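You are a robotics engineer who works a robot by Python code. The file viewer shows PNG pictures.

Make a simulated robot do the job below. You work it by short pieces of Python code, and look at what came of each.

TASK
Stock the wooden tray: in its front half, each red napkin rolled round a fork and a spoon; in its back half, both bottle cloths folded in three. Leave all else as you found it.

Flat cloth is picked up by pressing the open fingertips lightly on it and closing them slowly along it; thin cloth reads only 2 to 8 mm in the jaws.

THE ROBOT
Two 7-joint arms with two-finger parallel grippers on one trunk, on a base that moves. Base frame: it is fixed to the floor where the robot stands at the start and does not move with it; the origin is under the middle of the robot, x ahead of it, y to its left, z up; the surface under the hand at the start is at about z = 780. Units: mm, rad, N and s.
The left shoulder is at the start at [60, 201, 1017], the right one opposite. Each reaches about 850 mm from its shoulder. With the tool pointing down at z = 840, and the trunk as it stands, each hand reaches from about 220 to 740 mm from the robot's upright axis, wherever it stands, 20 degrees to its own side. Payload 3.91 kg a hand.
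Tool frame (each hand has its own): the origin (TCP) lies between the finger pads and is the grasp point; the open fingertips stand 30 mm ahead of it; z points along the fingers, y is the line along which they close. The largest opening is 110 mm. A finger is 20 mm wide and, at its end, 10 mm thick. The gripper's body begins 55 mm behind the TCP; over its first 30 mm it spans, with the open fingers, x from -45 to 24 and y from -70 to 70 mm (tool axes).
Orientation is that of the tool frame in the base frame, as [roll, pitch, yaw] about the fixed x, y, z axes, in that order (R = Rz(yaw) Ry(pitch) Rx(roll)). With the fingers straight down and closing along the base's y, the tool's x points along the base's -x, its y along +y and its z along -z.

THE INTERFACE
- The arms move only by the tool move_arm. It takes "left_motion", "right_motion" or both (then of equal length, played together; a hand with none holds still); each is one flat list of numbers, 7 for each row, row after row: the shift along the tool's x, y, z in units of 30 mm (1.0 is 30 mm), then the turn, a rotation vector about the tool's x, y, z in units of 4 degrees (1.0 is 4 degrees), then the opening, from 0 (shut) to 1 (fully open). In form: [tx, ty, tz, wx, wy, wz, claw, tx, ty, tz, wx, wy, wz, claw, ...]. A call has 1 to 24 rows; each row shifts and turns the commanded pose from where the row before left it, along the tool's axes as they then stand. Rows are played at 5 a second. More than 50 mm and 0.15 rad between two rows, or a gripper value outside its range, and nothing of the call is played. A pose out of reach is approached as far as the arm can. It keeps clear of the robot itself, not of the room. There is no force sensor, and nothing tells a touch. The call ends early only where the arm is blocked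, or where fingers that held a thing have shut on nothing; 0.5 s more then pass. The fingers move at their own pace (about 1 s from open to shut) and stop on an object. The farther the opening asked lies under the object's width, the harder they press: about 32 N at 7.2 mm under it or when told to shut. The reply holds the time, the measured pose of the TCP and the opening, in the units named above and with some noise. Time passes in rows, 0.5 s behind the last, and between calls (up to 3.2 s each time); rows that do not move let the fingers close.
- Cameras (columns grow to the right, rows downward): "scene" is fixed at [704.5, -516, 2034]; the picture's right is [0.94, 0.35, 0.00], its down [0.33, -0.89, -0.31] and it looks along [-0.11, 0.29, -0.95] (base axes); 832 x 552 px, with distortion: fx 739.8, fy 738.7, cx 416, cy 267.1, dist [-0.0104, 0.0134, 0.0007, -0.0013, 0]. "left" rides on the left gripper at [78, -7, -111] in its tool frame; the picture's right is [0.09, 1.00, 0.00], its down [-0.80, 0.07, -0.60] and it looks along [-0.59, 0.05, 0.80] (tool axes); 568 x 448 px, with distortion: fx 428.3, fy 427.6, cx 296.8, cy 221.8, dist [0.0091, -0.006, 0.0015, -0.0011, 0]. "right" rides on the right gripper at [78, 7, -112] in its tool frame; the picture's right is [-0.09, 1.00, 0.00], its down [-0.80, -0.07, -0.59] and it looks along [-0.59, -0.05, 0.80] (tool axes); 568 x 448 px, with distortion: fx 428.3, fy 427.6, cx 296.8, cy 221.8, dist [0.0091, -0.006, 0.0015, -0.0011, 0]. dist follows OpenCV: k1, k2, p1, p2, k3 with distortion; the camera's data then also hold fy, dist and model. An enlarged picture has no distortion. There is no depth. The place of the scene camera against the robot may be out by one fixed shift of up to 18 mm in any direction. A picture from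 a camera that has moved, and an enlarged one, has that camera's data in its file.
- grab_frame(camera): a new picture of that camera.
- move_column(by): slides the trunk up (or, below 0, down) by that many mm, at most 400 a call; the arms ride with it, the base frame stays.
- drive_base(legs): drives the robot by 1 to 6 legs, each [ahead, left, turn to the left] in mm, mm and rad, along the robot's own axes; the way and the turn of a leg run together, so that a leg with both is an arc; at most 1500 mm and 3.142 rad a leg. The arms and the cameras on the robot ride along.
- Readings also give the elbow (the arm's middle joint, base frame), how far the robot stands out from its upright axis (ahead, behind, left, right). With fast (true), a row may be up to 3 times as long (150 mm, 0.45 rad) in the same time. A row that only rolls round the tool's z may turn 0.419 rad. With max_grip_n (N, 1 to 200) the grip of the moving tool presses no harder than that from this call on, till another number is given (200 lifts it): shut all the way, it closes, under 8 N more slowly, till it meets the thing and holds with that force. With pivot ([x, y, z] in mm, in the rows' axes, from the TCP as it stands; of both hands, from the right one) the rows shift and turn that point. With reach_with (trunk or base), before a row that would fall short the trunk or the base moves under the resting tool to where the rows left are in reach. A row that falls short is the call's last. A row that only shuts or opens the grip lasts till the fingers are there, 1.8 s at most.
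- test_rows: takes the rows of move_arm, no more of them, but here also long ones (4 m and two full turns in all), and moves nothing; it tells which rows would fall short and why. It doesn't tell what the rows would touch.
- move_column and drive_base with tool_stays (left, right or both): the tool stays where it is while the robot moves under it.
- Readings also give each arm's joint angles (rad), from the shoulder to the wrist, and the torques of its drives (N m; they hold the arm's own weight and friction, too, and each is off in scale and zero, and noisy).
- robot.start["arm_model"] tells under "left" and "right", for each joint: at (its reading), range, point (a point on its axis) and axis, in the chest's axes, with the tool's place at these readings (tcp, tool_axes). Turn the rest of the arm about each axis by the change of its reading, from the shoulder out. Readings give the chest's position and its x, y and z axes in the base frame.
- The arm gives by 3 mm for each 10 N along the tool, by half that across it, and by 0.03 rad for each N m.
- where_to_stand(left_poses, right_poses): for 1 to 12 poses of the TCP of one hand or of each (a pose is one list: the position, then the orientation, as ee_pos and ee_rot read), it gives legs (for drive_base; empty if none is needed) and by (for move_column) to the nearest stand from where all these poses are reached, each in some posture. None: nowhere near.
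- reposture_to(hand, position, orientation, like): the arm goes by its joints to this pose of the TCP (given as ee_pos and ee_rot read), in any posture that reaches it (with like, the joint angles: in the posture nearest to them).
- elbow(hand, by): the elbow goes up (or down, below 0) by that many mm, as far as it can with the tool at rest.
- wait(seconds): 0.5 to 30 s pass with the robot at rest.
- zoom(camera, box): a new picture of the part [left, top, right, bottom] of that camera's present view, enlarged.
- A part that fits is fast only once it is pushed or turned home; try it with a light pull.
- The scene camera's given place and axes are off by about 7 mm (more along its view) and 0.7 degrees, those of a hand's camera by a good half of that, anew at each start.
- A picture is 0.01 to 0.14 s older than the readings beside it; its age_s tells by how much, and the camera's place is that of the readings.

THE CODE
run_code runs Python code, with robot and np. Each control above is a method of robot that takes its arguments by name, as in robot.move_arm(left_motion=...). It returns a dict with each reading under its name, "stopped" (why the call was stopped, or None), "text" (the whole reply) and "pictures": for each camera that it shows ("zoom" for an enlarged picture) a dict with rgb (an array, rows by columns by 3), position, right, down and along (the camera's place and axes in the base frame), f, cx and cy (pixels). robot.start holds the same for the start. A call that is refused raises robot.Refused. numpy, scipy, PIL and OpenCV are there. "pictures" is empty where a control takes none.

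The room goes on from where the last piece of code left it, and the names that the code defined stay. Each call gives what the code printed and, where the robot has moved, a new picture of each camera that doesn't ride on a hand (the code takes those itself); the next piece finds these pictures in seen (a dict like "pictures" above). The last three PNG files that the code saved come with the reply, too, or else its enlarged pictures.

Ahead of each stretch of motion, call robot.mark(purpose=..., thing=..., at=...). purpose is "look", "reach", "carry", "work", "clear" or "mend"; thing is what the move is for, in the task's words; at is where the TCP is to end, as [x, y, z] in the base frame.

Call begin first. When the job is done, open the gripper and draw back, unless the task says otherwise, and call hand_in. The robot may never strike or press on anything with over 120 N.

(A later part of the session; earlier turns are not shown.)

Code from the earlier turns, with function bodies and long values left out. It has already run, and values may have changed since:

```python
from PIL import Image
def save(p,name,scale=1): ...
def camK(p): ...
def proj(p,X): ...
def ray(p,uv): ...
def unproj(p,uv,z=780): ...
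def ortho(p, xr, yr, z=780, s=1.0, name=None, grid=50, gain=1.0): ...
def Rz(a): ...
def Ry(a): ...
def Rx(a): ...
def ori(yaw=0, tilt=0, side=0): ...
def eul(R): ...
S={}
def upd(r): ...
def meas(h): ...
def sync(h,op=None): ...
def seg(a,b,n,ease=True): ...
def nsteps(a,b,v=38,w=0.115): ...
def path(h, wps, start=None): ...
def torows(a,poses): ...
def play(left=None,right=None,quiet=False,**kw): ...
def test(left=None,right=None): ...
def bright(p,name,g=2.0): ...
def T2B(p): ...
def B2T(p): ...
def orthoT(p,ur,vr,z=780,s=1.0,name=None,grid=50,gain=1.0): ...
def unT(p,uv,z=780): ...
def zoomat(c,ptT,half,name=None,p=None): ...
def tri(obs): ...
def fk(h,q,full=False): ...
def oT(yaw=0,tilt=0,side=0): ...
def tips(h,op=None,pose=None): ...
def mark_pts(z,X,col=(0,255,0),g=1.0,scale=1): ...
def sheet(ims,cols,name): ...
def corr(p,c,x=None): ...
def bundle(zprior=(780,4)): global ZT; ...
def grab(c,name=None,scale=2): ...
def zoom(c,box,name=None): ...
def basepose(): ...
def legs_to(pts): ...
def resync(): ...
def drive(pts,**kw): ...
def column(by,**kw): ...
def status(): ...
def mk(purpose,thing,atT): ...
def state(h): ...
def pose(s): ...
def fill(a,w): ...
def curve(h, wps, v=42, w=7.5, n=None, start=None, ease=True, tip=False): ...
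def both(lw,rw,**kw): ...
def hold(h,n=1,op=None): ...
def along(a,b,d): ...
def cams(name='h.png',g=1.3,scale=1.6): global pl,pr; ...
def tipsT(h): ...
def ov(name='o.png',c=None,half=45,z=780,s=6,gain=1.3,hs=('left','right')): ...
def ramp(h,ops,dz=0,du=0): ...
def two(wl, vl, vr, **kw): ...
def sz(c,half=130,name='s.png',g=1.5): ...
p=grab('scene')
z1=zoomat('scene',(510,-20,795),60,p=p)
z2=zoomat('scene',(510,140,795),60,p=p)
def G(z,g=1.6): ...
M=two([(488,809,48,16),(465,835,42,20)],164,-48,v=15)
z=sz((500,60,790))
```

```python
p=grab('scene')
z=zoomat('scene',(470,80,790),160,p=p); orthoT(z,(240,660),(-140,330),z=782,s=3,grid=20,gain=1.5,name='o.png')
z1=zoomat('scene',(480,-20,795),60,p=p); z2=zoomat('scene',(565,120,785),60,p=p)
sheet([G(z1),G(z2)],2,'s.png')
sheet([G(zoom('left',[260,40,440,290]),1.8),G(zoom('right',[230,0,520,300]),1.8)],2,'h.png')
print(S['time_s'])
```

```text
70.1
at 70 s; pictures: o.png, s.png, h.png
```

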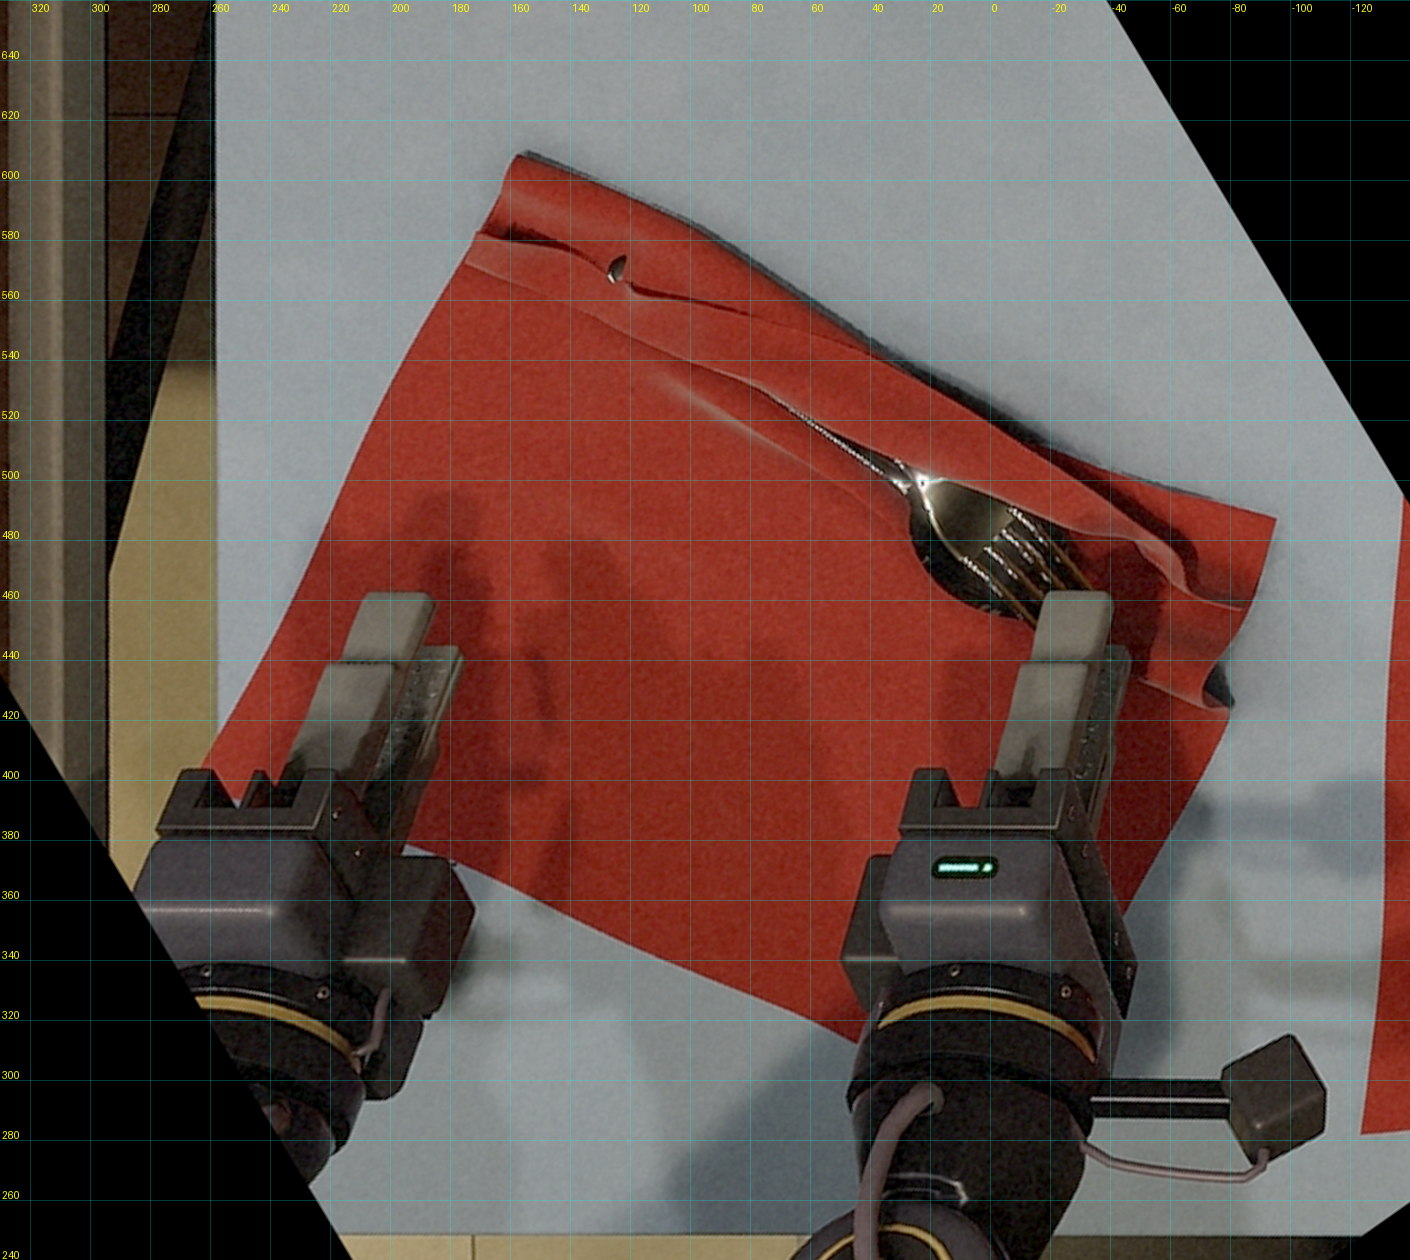

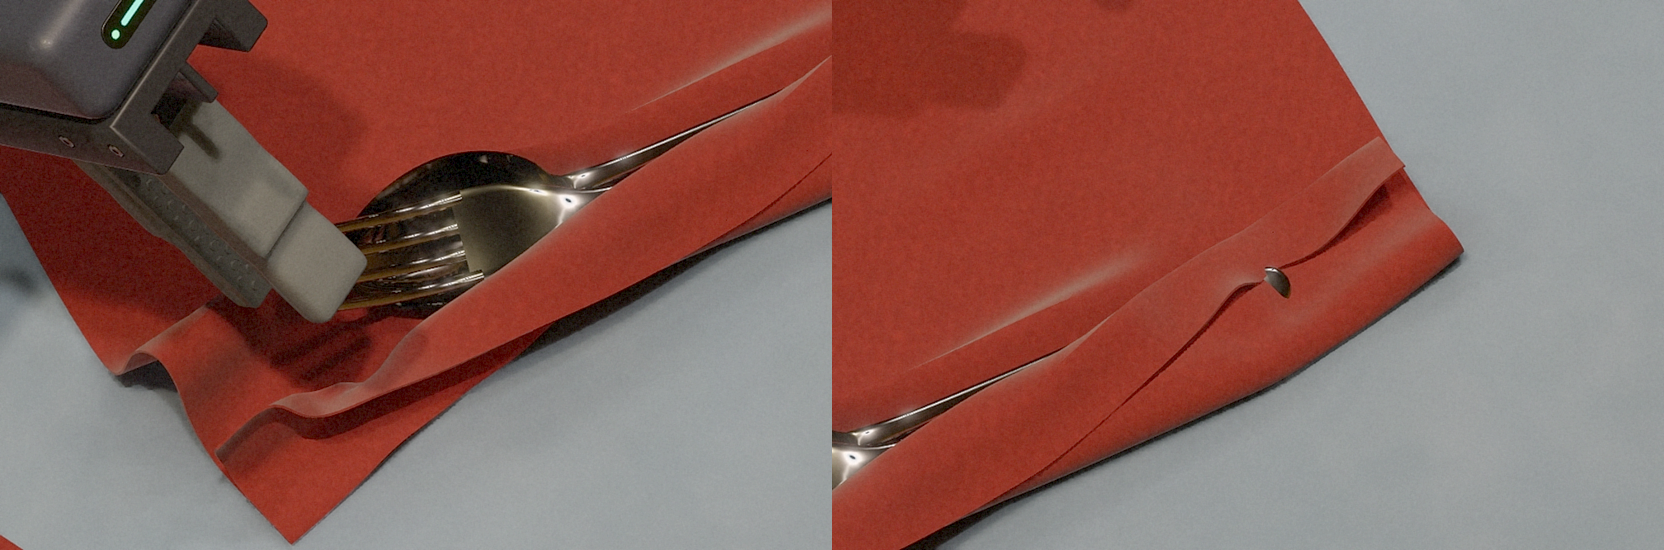

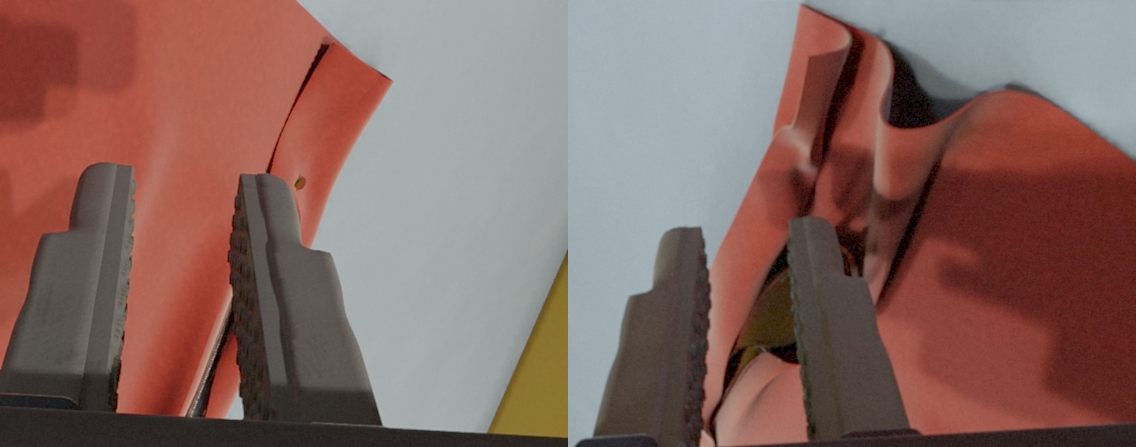

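```python
def nv(phi): return np.array([np.cos(np.radians(phi)),np.sin(np.radians(phi))])
def two2(wl,PL,PR,phi,**kw):
    # wl: (d along n, z of tips, lean[,open])
    n=nv(phi); o=lambda w: w[3] if len(w)>3 else None
    L=[(*(np.array(PL)+n*w[0]),w[1],phi-90,0,w[2],o(w)) for w in wl]
    Rr=[(*(np.array(PR)+n*w[0]),w[1],phi+90,0,-w[2],o(w)) for w in wl]
    return both(L,Rr,tip=True,**kw)
phi=-23.5; n_=nv(phi); e_=nv(phi+90)
cL=np.array([407,263.]); PL=cL-48*e_+17*n_; PR=cL-252*e_+17*n_; print(PL,PR)
mk('reach','left red napkin',(*PR,810))
M=two2([(25,840,12,22),(0,805,0,22)],PL,PR,phi,v=30,w=6.5)
print(test(**M))
play(**M); cams(); ov(half=55,s=5)
print(S['left_elbow'],S['right_elbow'])
```

```text
[403.45006596 212.20238226] [322.1052559   25.12212708]
every row is in reach
left T [402.9 213.5 834.3] err [-0.5  1.3 -0.7] rot err [0.1 0.3 0.1] open 22.7 q [-0.83, 0.88, -1.06, 2.03, -2.49, -0.68, 0.62]
right T [321.5  24.8 834.2] err [-0.6 -0.3 -0.8] rot err [-0.1  0.1  0.2] open 22.8 q [-0.78, 0.76, -0.13, 2.06, -0.34, 0.57, -0.18]
[251.0, 70.0, 1284.0] [203.0, -152.0, 1303.0]
at 73 s; pictures: scene, h.png, o.png
```

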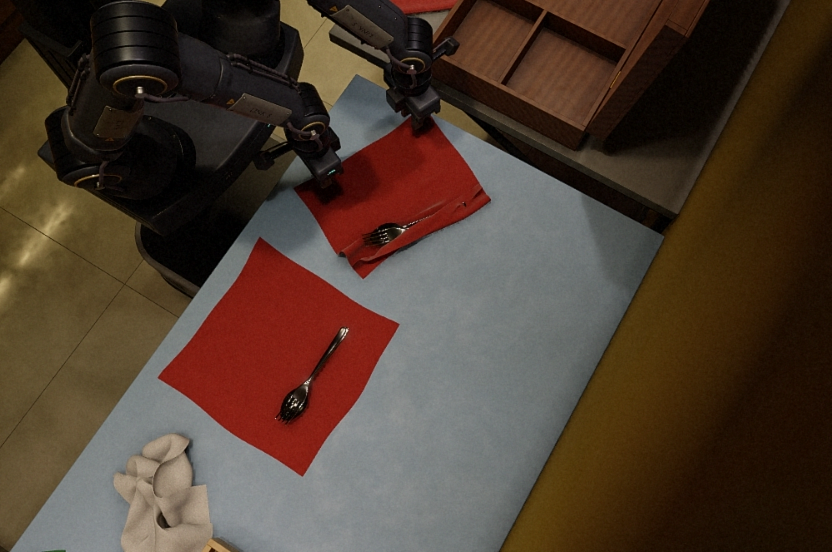

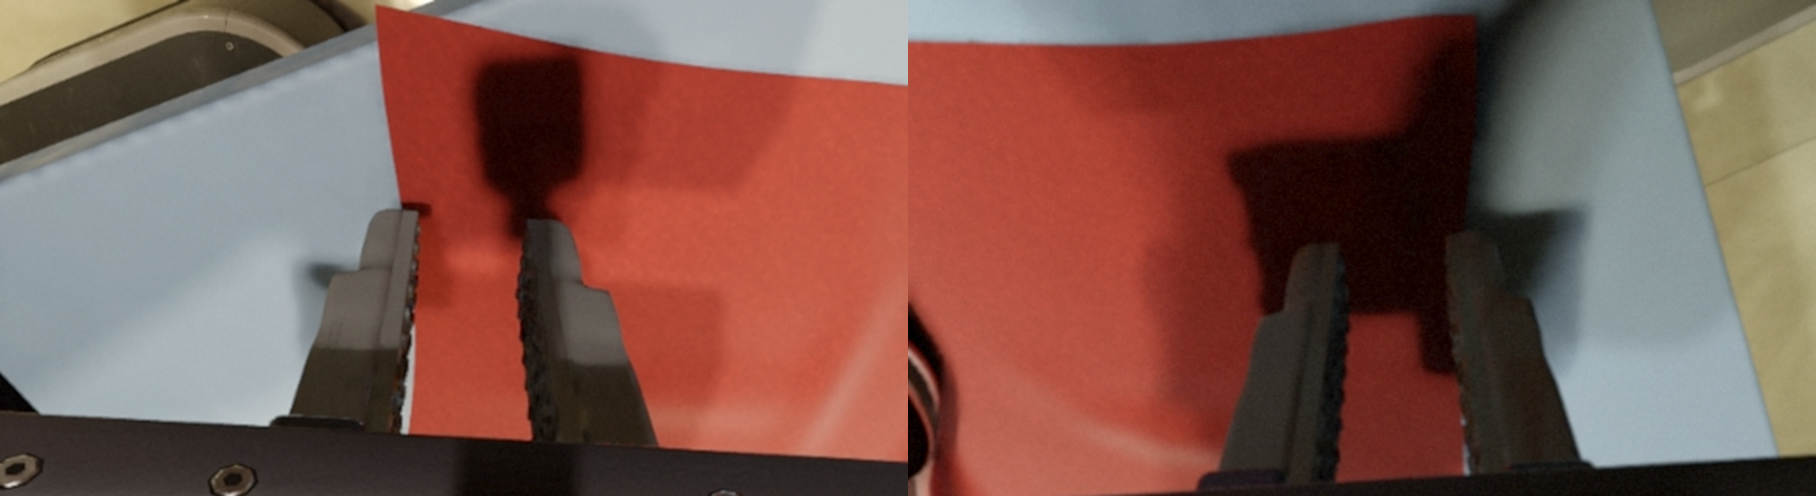

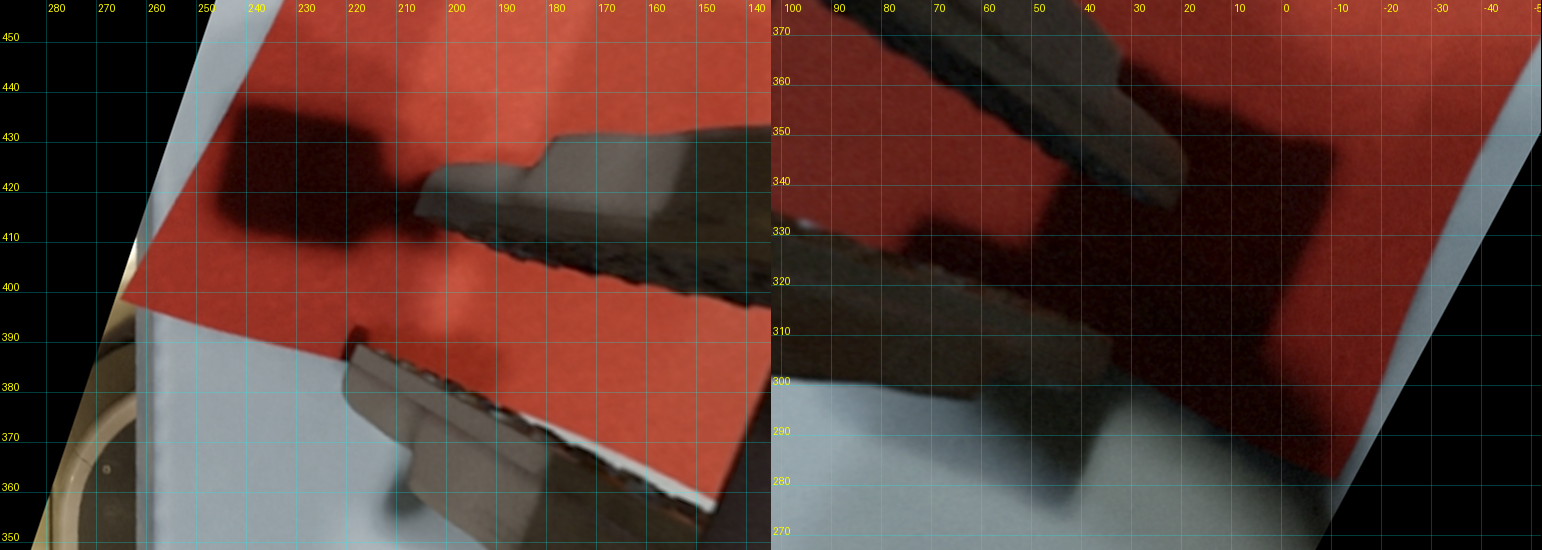

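```python
p=grab('scene'); z=zoomat('scene',(490,30,790),100,p=p); orthoT(z,(400,620),(-110,170),z=791,s=4.5,grid=20,gain=1.5,name='o.png')
bowl=np.array([478.,-3.]); ph2=-29; n2=nv(ph2)
c0=bowl-n2*(21+5+10+10)
mk('mend','spoon',(*c0,811))
play(right=curve('right',[(*c0,815,ph2+90,0,-5,20)],tip=True,v=30))
cams()
pr=grab('right'); orthoT(pr,(390,530),(-70,90),z=791,s=5,grid=10,gain=1.5,name='o2.png'); print(c0)
```

```text
left T [403.3 213.5 834.5] err [-0.2  1.2 -0.5] rot err [0.1 0.2 0. ] open 22.7 q [-0.83, 0.88, -1.06, 2.03, -2.49, -0.67, 0.62]
right T [435.4  19.9 844.5] err [-0.1 -0.7 -0.4] rot err [ 0.2 -0.2  0.2] open 19.8 q [-0.67, 0.85, -0.18, 1.75, -0.36, 0.71, -0.25]
[437.76749347  19.30124253]
at 75 s; pictures: scene, o.png, h.png, o2.png
```

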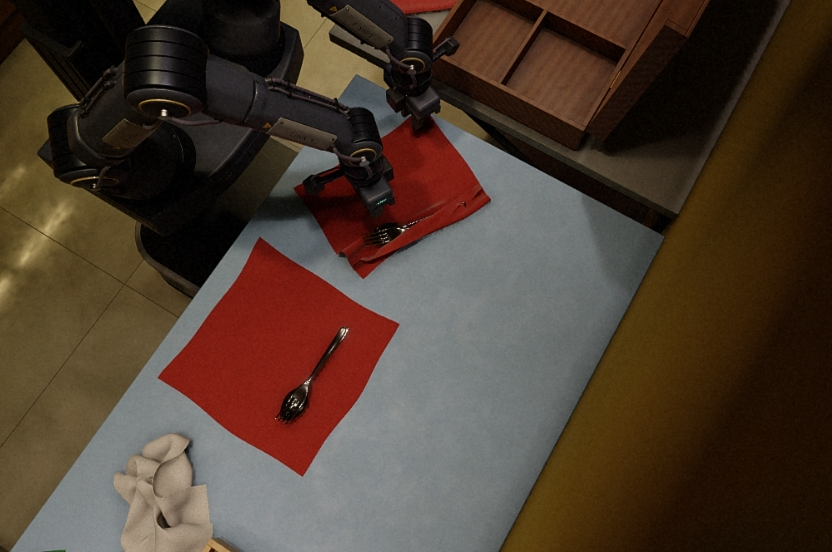

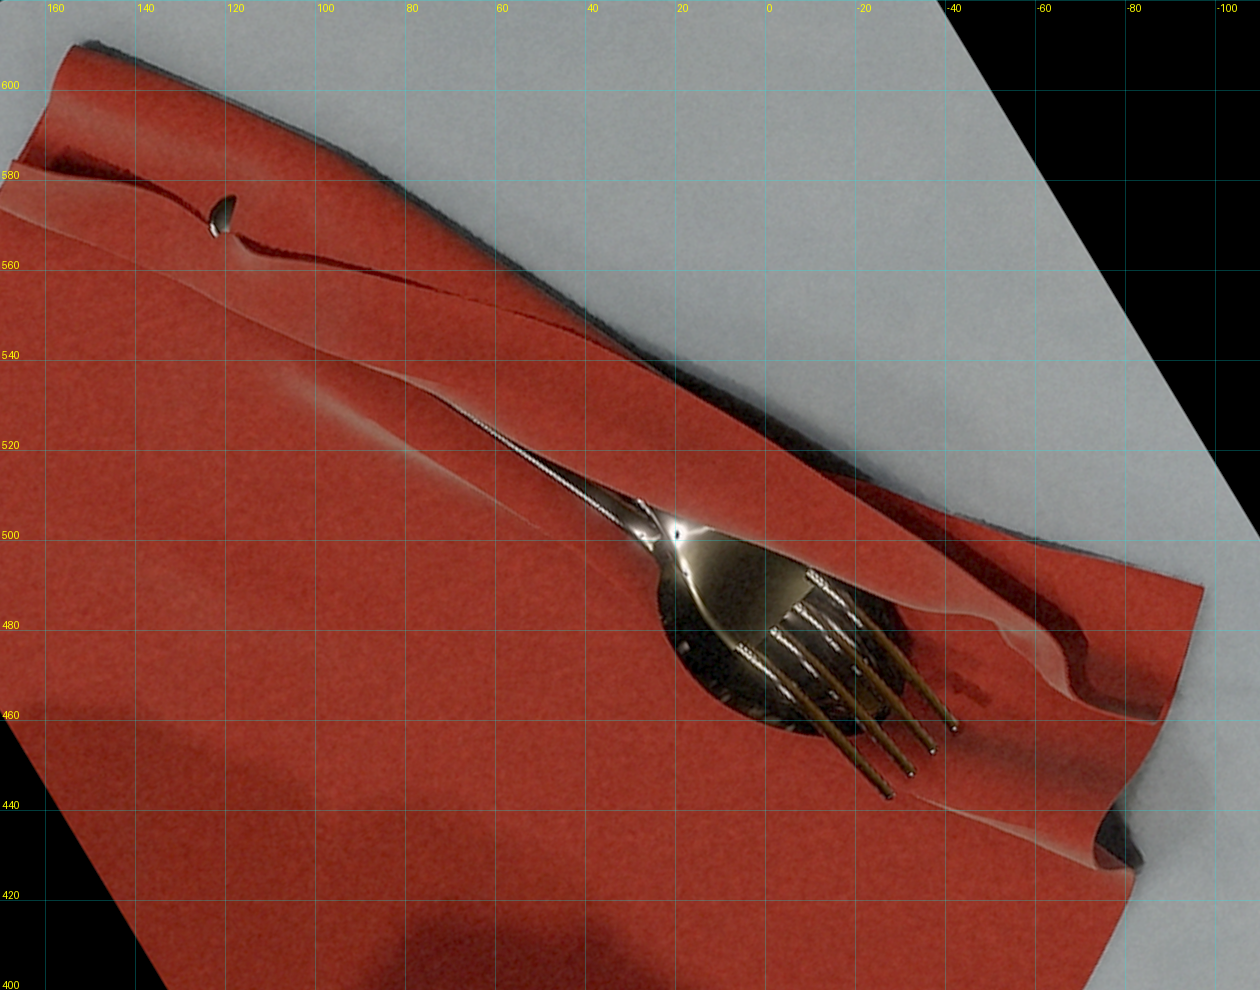

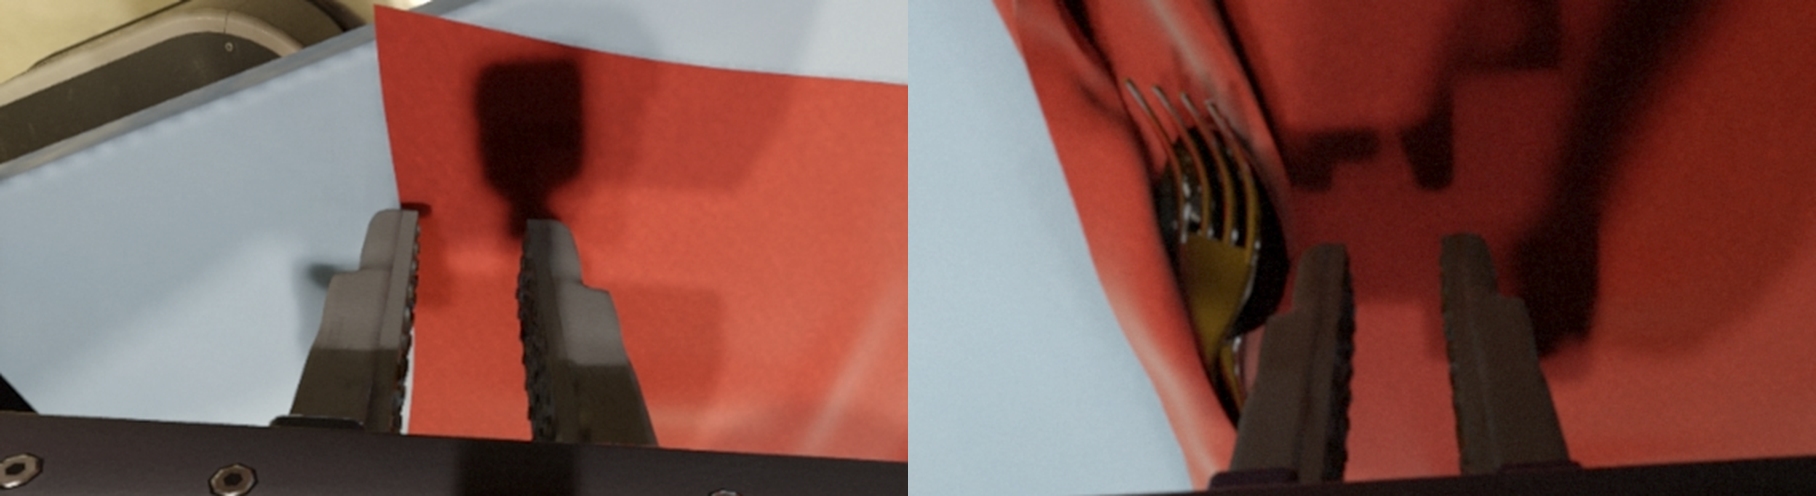

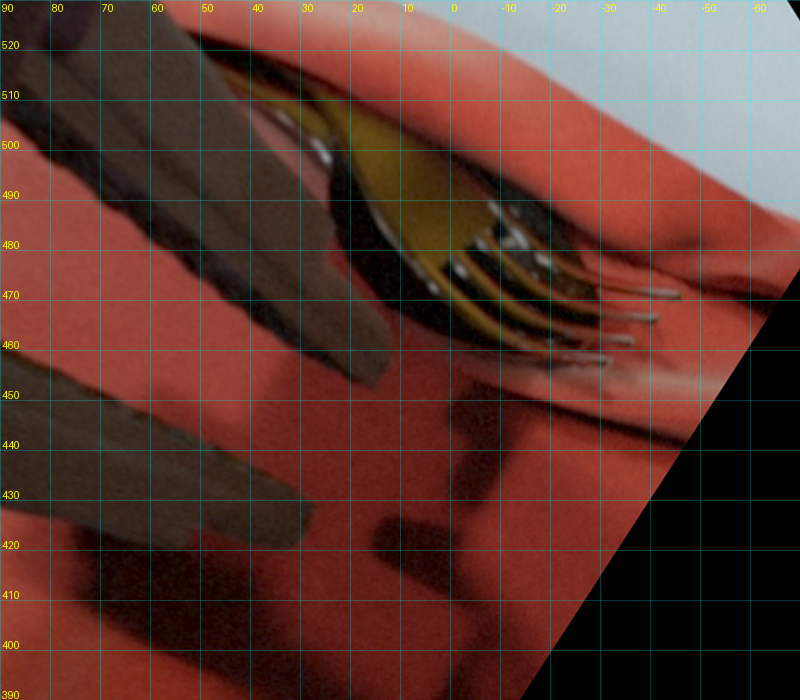

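```python
def tp(u,v,z,yaw,tilt,side,op):
    s=np.array([u,v,z,yaw,tilt,side,op],float); s[:3]-=30*ori(yaw,tilt,side)[:,2]; return pose(s)
rows=curve('right',[(*c0,781.2,ph2+90,0,-5,20)],tip=True,n=4)
N=8
for i in range(1,N+2):
    k=min(i,N)/N; j=(i-1)/N
    rows.append(tp(*(c0+n2*22*j),781.2+0.9*j,ph2+90,0,-5+1.5*j,20+44*k))
play(right=rows); cams()
z=sz((500,40,790),110); orthoT(z,(400,620),(-110,170),z=791,s=4,grid=20,gain=1.5,name='o.png')
```

```text
left T [403.2 213.4 834.6] err [-0.3  1.2 -0.4] rot err [0.1 0.2 0. ] open 22.7 q [-0.83, 0.88, -1.06, 2.03, -2.49, -0.67, 0.62]
right T [454.   10.4 813.3] err [-1.4  0.9  1.3] rot err [ 0.1  0.  -0.2] open 64.5 q [-0.58, 0.93, -0.17, 1.7, -0.36, 0.68, -0.3]
at 78 s; pictures: scene, h.png, s.png, o.png
```

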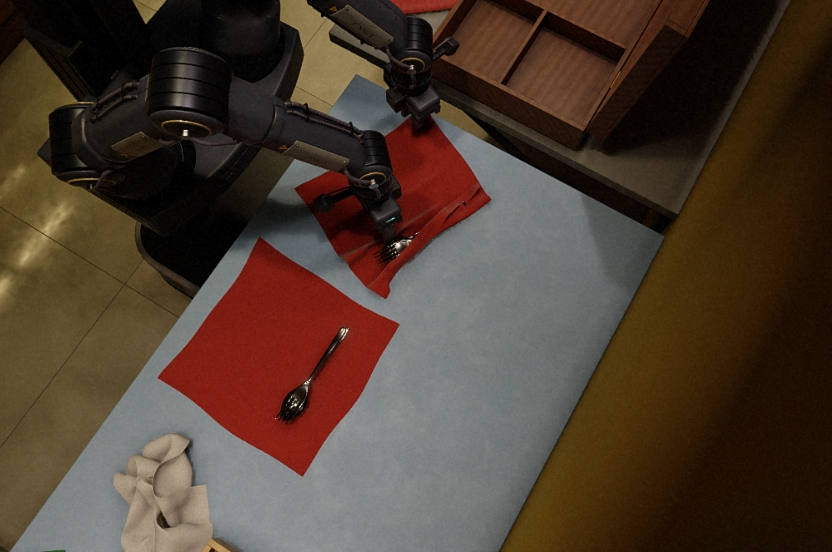

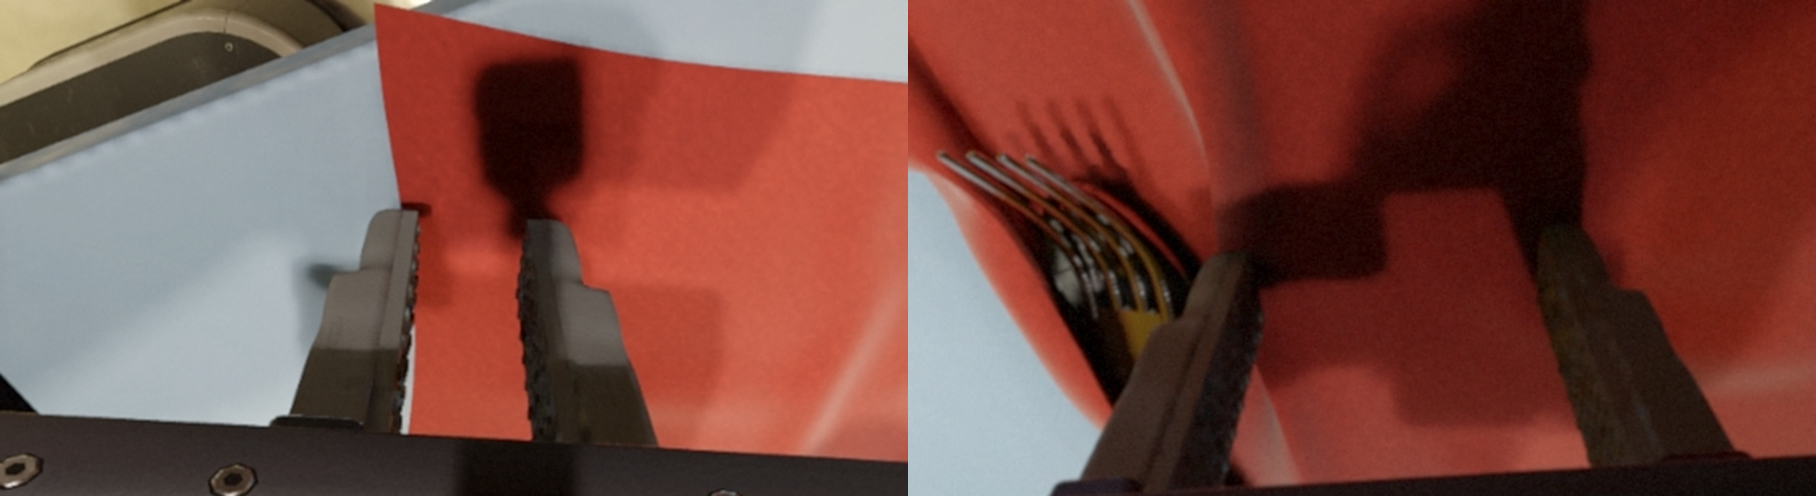

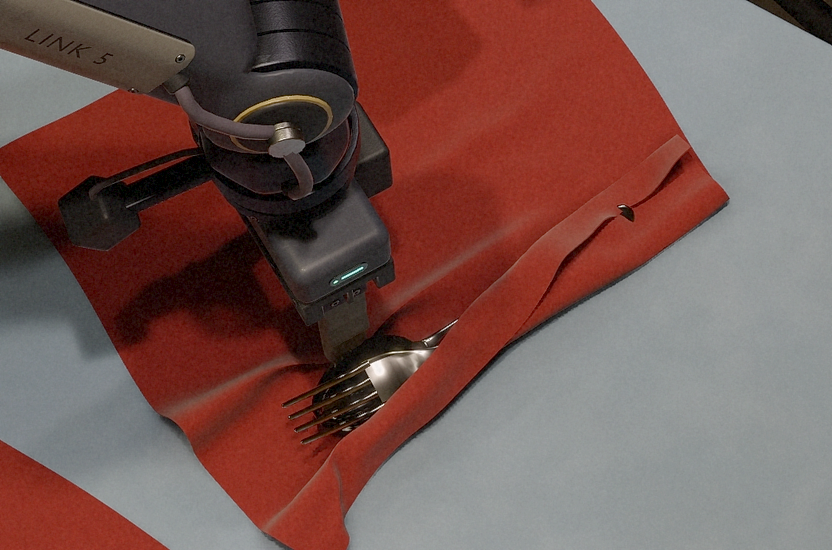

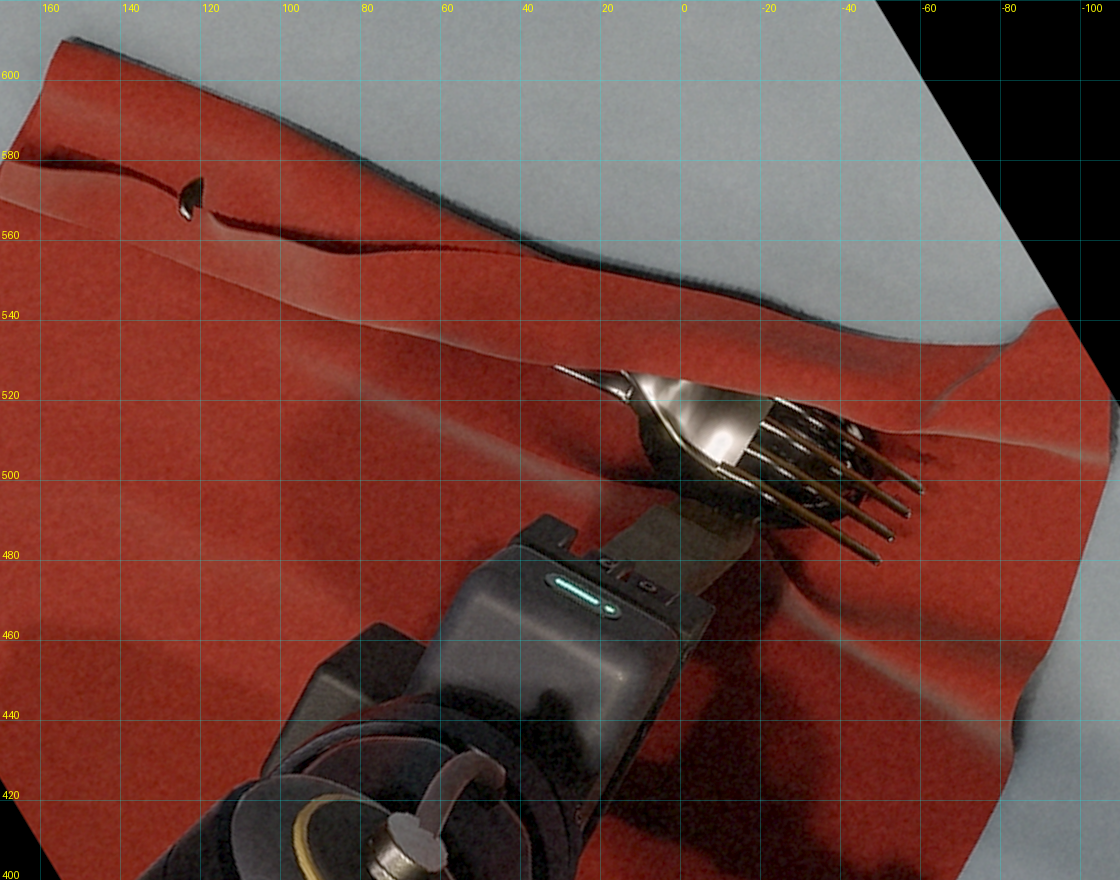

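```python
PL=np.array([402.2,212.0]); PR=np.array([320.0,26.2])
mk('reach','left red napkin',(*PR,810))
Rr=curve('right',[(*(c0+n2*14),812,ph2+90,0,-3,50),(*(PR+n_*25),812,phi+90,0,0,24),(*PR,795,phi+90,0,0,22),(*PR,779.8,phi+90,0,0,22)],tip=True,v=25)
L=curve('left',[(*PL,779.6,phi-90,0,0,22)],tip=True,n=4); L=hold('left',len(Rr)-4)+L
play(left=L,right=Rr)
ops=[18,14.5,11,7.5,4,0,0,0]
play(left=ramp('left',ops),right=ramp('right',ops)); cams()
z=sz((460,70,790),170); orthoT(z,(260,640),(-140,290),z=785,s=2.5,grid=20,gain=1.5,name='o.png')
```

```text
left T [402.8 212.9 811.2] err [0.6 0.9 1.6] rot err [0.1 0.  0.1] open 20.0 q [-0.77, 0.92, -0.99, 2.04, -2.44, -0.61, 0.58]
right T [318.8  26.7 811. ] err [-1.2  0.5  1.2] rot err [ 0.1 -0.   0.2] open 22.0 q [-0.77, 0.83, -0.13, 2.07, -0.38, 0.5, -0.15]
left T [402.6 213.1 811.3] err [0.4 1.1 1.7] rot err [-0.1  0.1 -0.1] open 1.7 q [-0.77, 0.92, -0.99, 2.04, -2.44, -0.61, 0.57]
right T [319.2  26.8 811.1] err [-0.8  0.6  1.3] rot err [0.  0.3 0.1] open 1.5 q [-0.76, 0.83, -0.13, 2.07, -0.37, 0.5, -0.15]
at 84 s; pictures: scene, h.png, s.png, o.png
```

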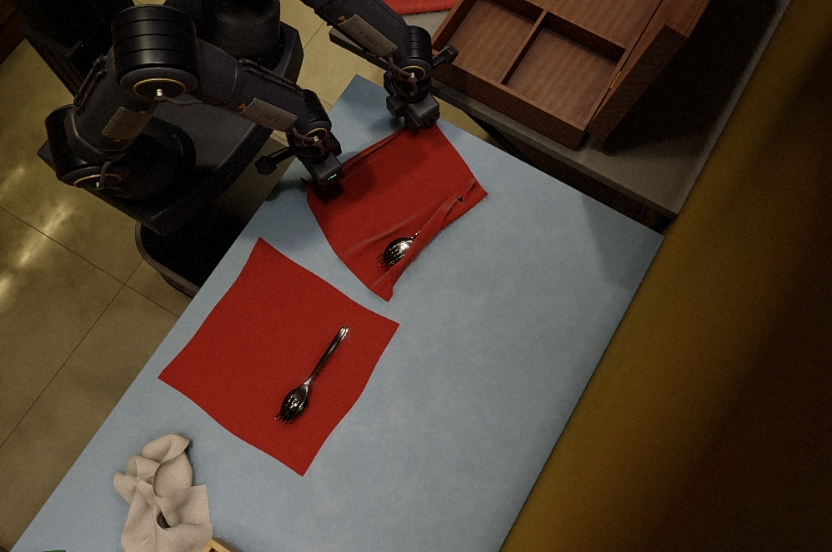

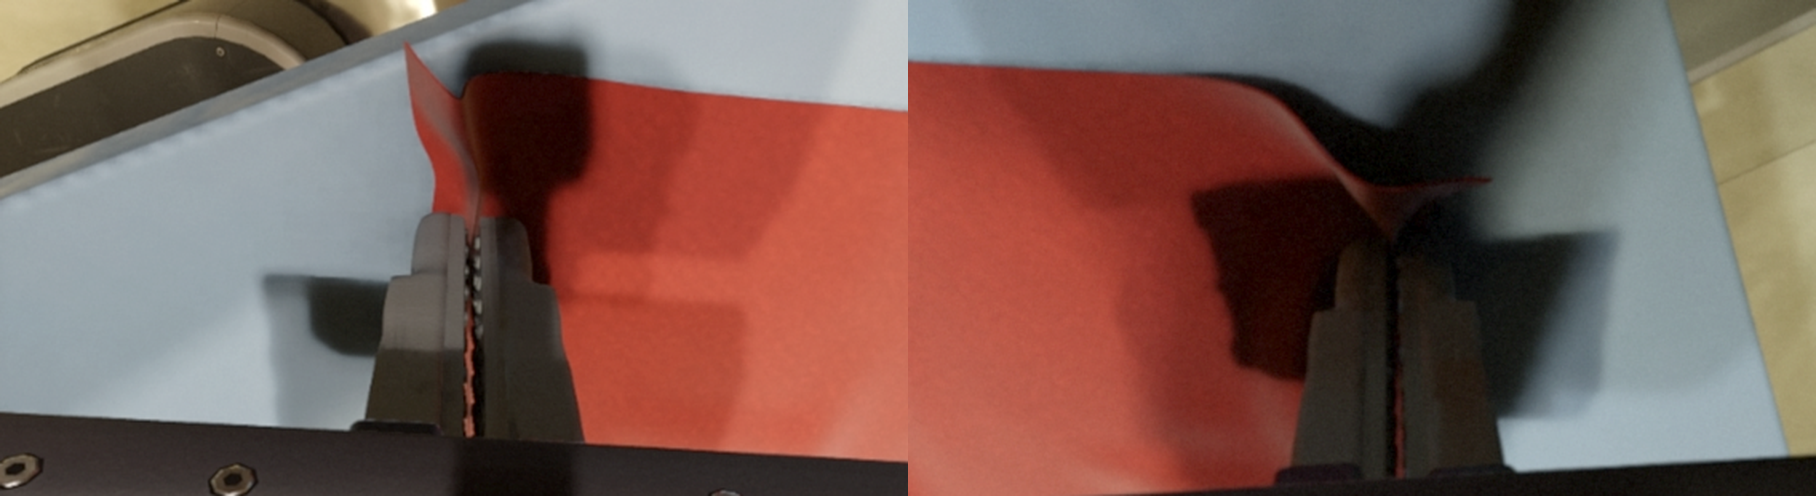

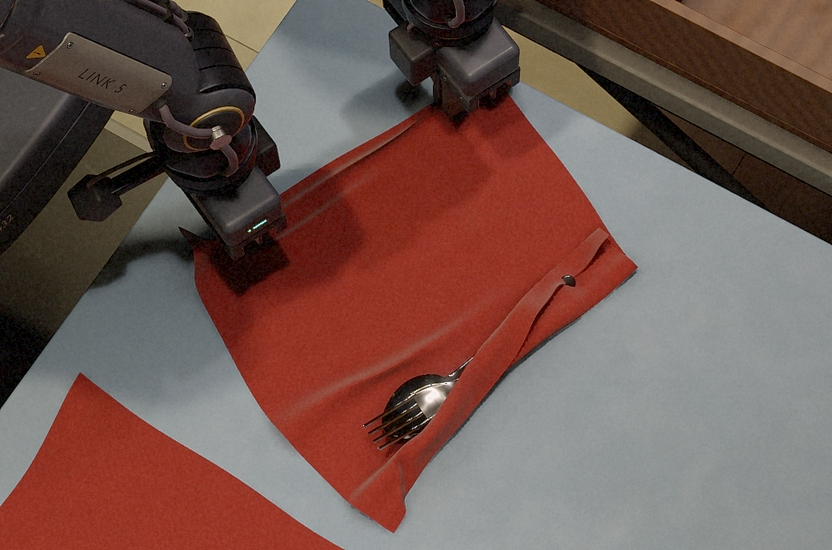

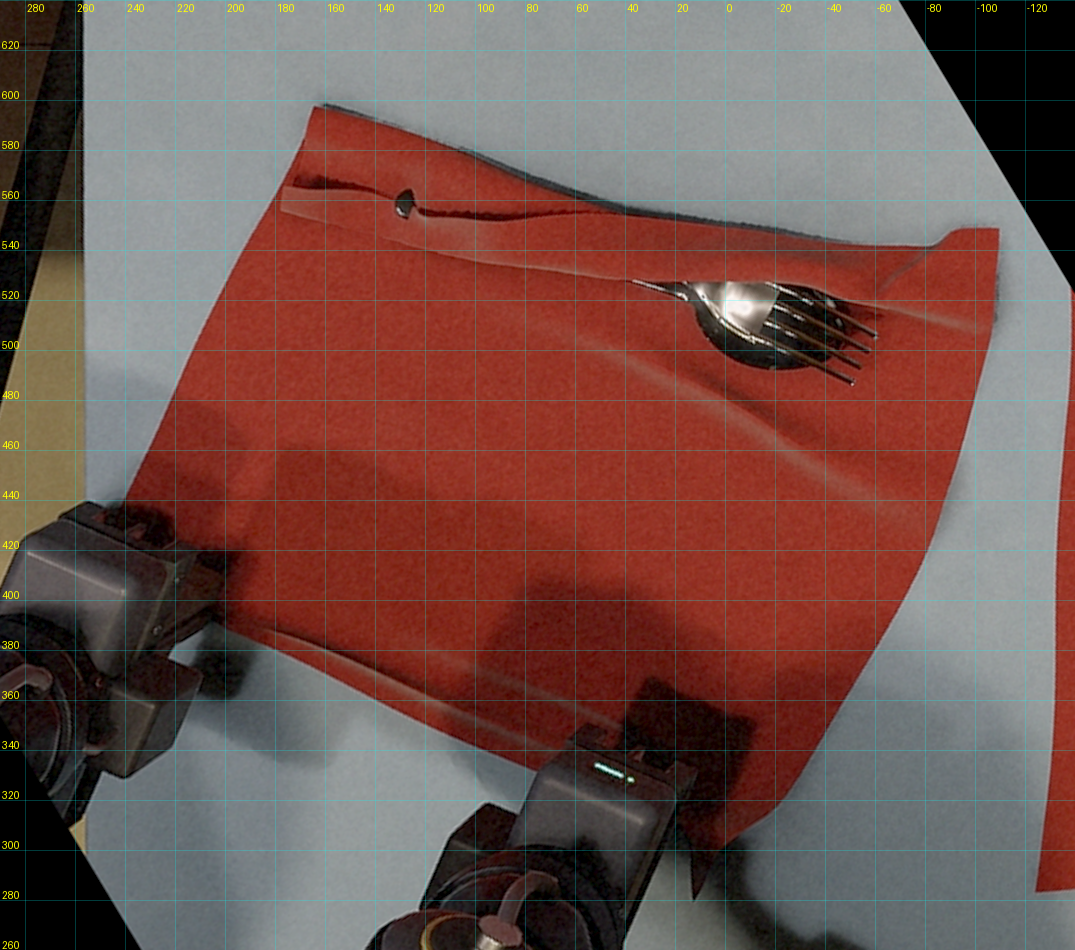

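```python
def foldarc(PL,PR,phi,DL,DR,H,zend,lean_end=0,**kw):
    n=nv(phi); L=[];Rr=[]
    for th in(20,45,70,95,120,145,180):
        f=(1-np.cos(np.radians(th)))/2; f=0.85*f+0.15*th/180; z=781+H*np.sin(np.radians(th))*(1 if th<100 else .92)+(zend-781)*(th/180)**3
        L.append((*(np.array(PL)+n*DL*f),z,phi-90,0,lean_end*f)); Rr.append((*(np.array(PR)+n*DR*f),z,phi+90,0,-lean_end*f))
    return both(L,Rr,tip=True,**kw)
M=foldarc(PL,PR,phi,300,318,140,802,12,v=26)
print(len(M['left']),test(**M))
```

```text
19 every row is in reach
at 84 s; pictures: scene
```

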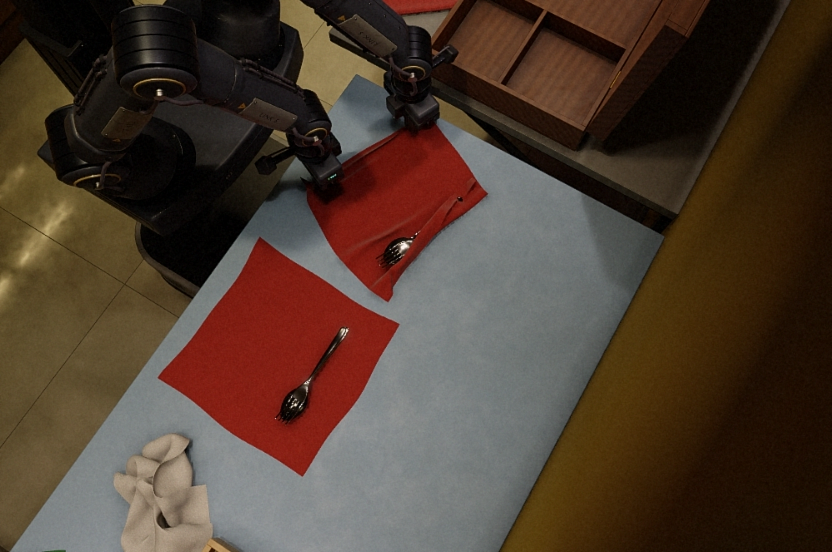

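```python
mk('work','left red napkin',(*(PR+n_*318),832))
play(**M); cams()
z=sz((560,30,790),150); orthoT(z,(420,740),(-190,230),z=790,s=3,grid=20,gain=1.5,name='o.png')
```

```text
left T [671.7  96.4 830.7] err [ 0.1  1.6 -0.6] rot err [ 0.   0.1 -0.1] open 1.7 q [-0.56, 1.36, -1.03, 0.94, -2.31, -1.04, 0.98]
right T [605.  -98.  831.1] err [-0.9  0.2 -0.2] rot err [ 0.   0.1 -0. ] open 1.5 q [-0.32, 0.99, -0.2, 1.32, -0.43, 0.78, -0.68]
at 89 s; pictures: scene, h.png, s.png, o.png
```

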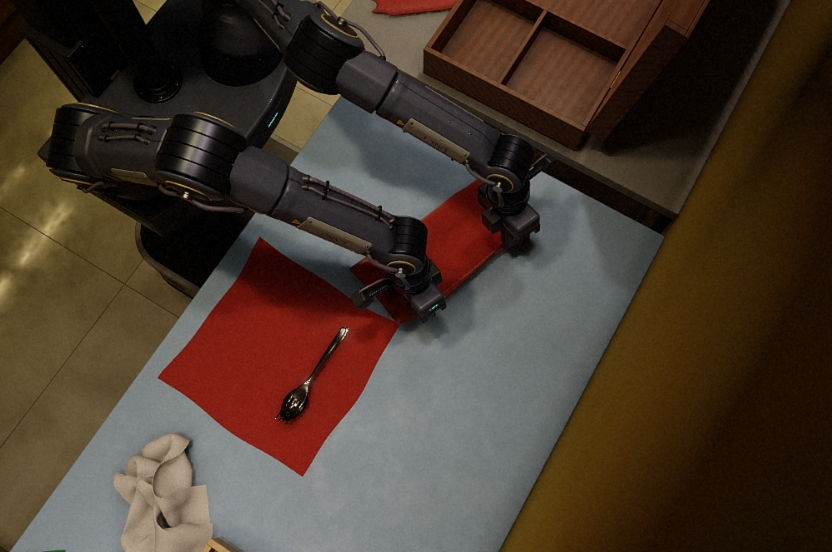

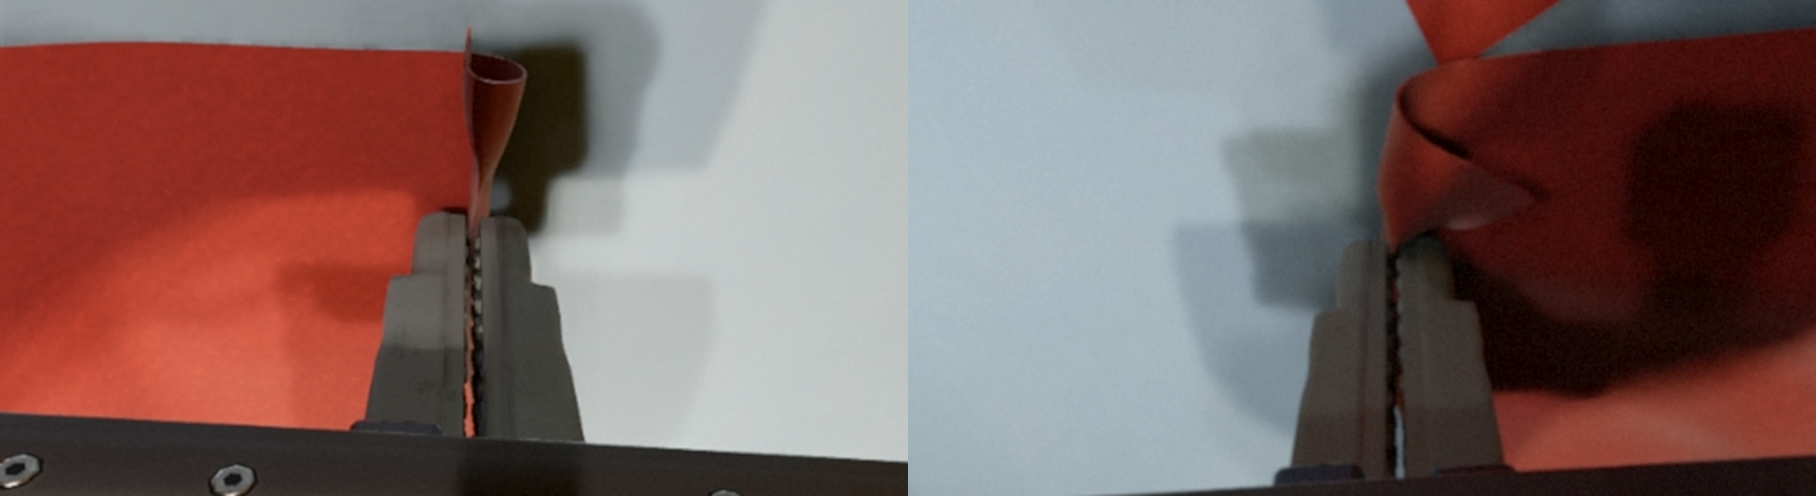

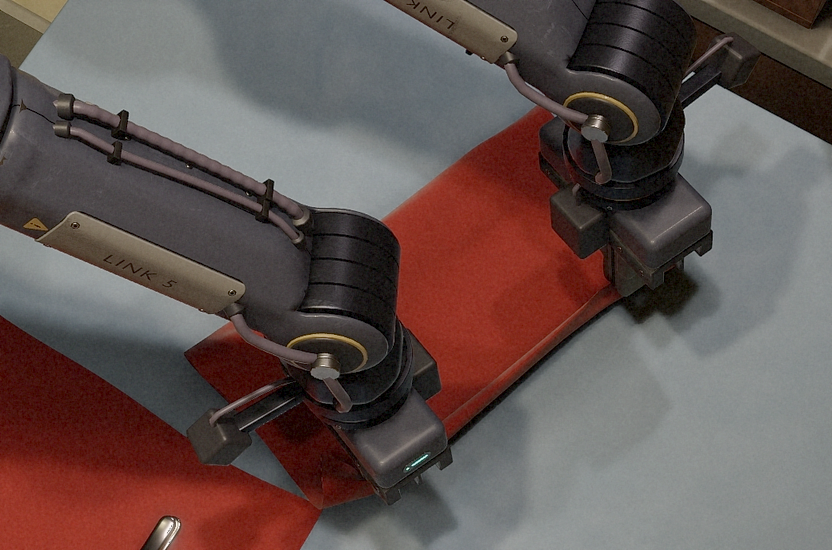

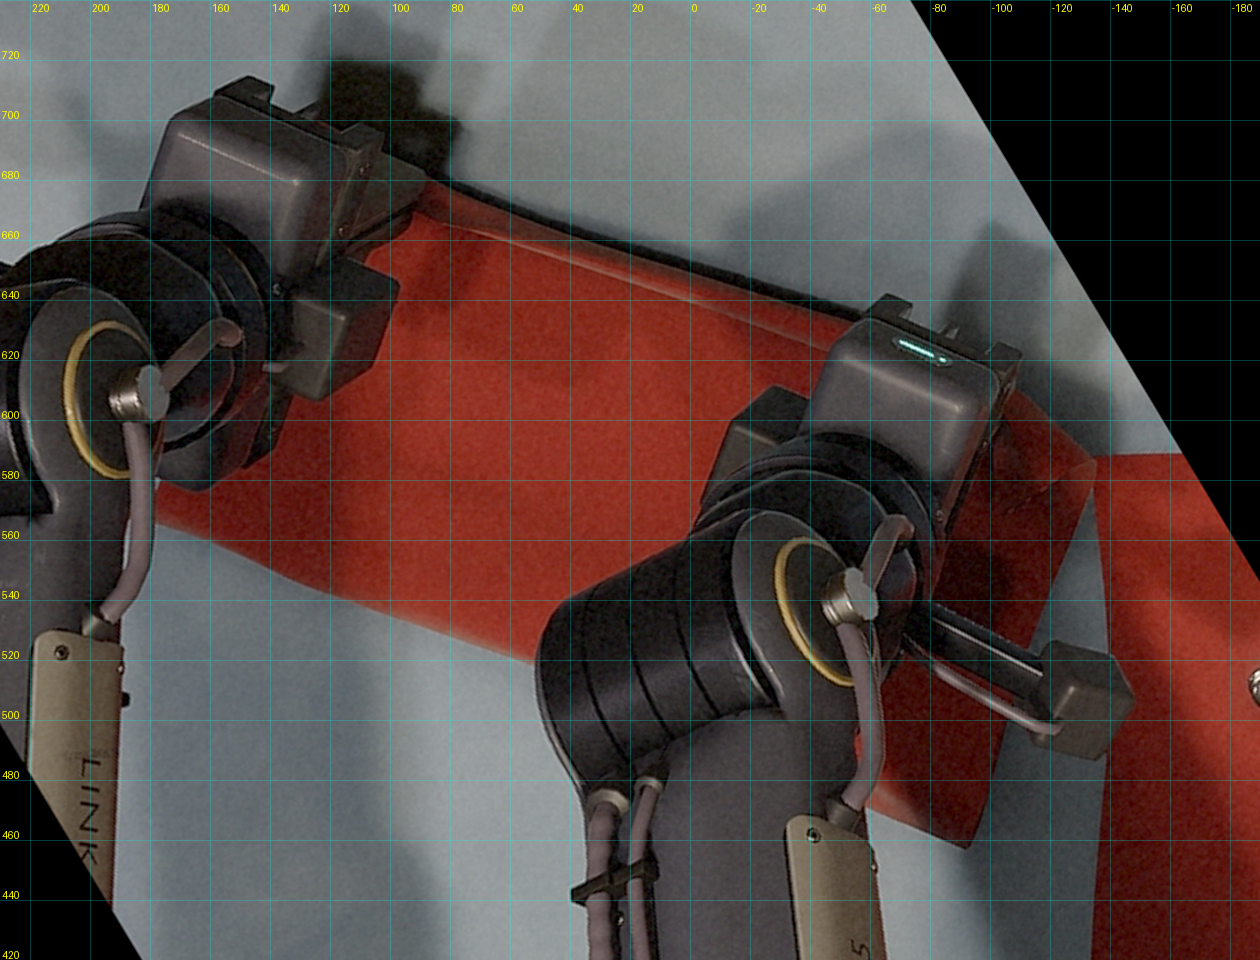

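```python
def tipstate(h):
    a=state(h); a[:3]+=30*ori(*a[3:6])[:,2]; return a
def rel(h,du=0,dv=0,dz=0,n=None,op=None,tip=True,**kw):
    a=tipstate(h); return curve(h,[(a[0]+du,a[1]+dv,a[2]+dz,None,None,None,op)],tip=True,n=n,**kw)
play(left=rel('left',dz=-9,n=2),right=rel('right',dz=-9,n=2),quiet=True)
mk('clear','left red napkin',(600,-95,860))
play(left=hold('left',1,22),right=hold('right',1,22),quiet=True)
ph3=-17; n3=nv(ph3); e3=nv(ph3+90)
GL=np.array([559,128.])-e3*17+n3*5; GR=np.array([517,-20.])+n3*4; print(GL,GR)
mk('reach','left napkin bundle',(*GR,812))
a=tipstate('left'); b=tipstate('right')
M=both([(a[0]-4,a[1]+2,822,None,None,8,26),(*GL,850,ph3-90,0,0,66)],[(b[0]-4,b[1]+2,822,None,None,-8,26),(*GR,850,ph3+90,0,0,72)],tip=True,v=28)
print(test(**M)); play(**M); cams()
z=sz((560,30,790),150); orthoT(z,(420,740),(-190,230),z=790,s=3,grid=20,gain=1.5,name='o.png')
```

```text
[558.8112048  110.28096063] [520.82521902 -21.16948682]
every row is in reach
left T [559.  112.5 879.5] err [ 0.2  2.2 -0.5] rot err [-0.1  0.1 -0.2] open 65.6 q [-0.8, 1.19, -1.12, 1.32, -2.43, -1.16, 1.04]
right T [520.  -21.5 879.7] err [-0.8 -0.3 -0.3] rot err [-0.1 -0.1 -0.2] open 72.2 q [-0.41, 0.87, -0.06, 1.43, -0.34, 0.99, -0.7]
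at 93 s; pictures: scene, h.png, s.png, o.png
```

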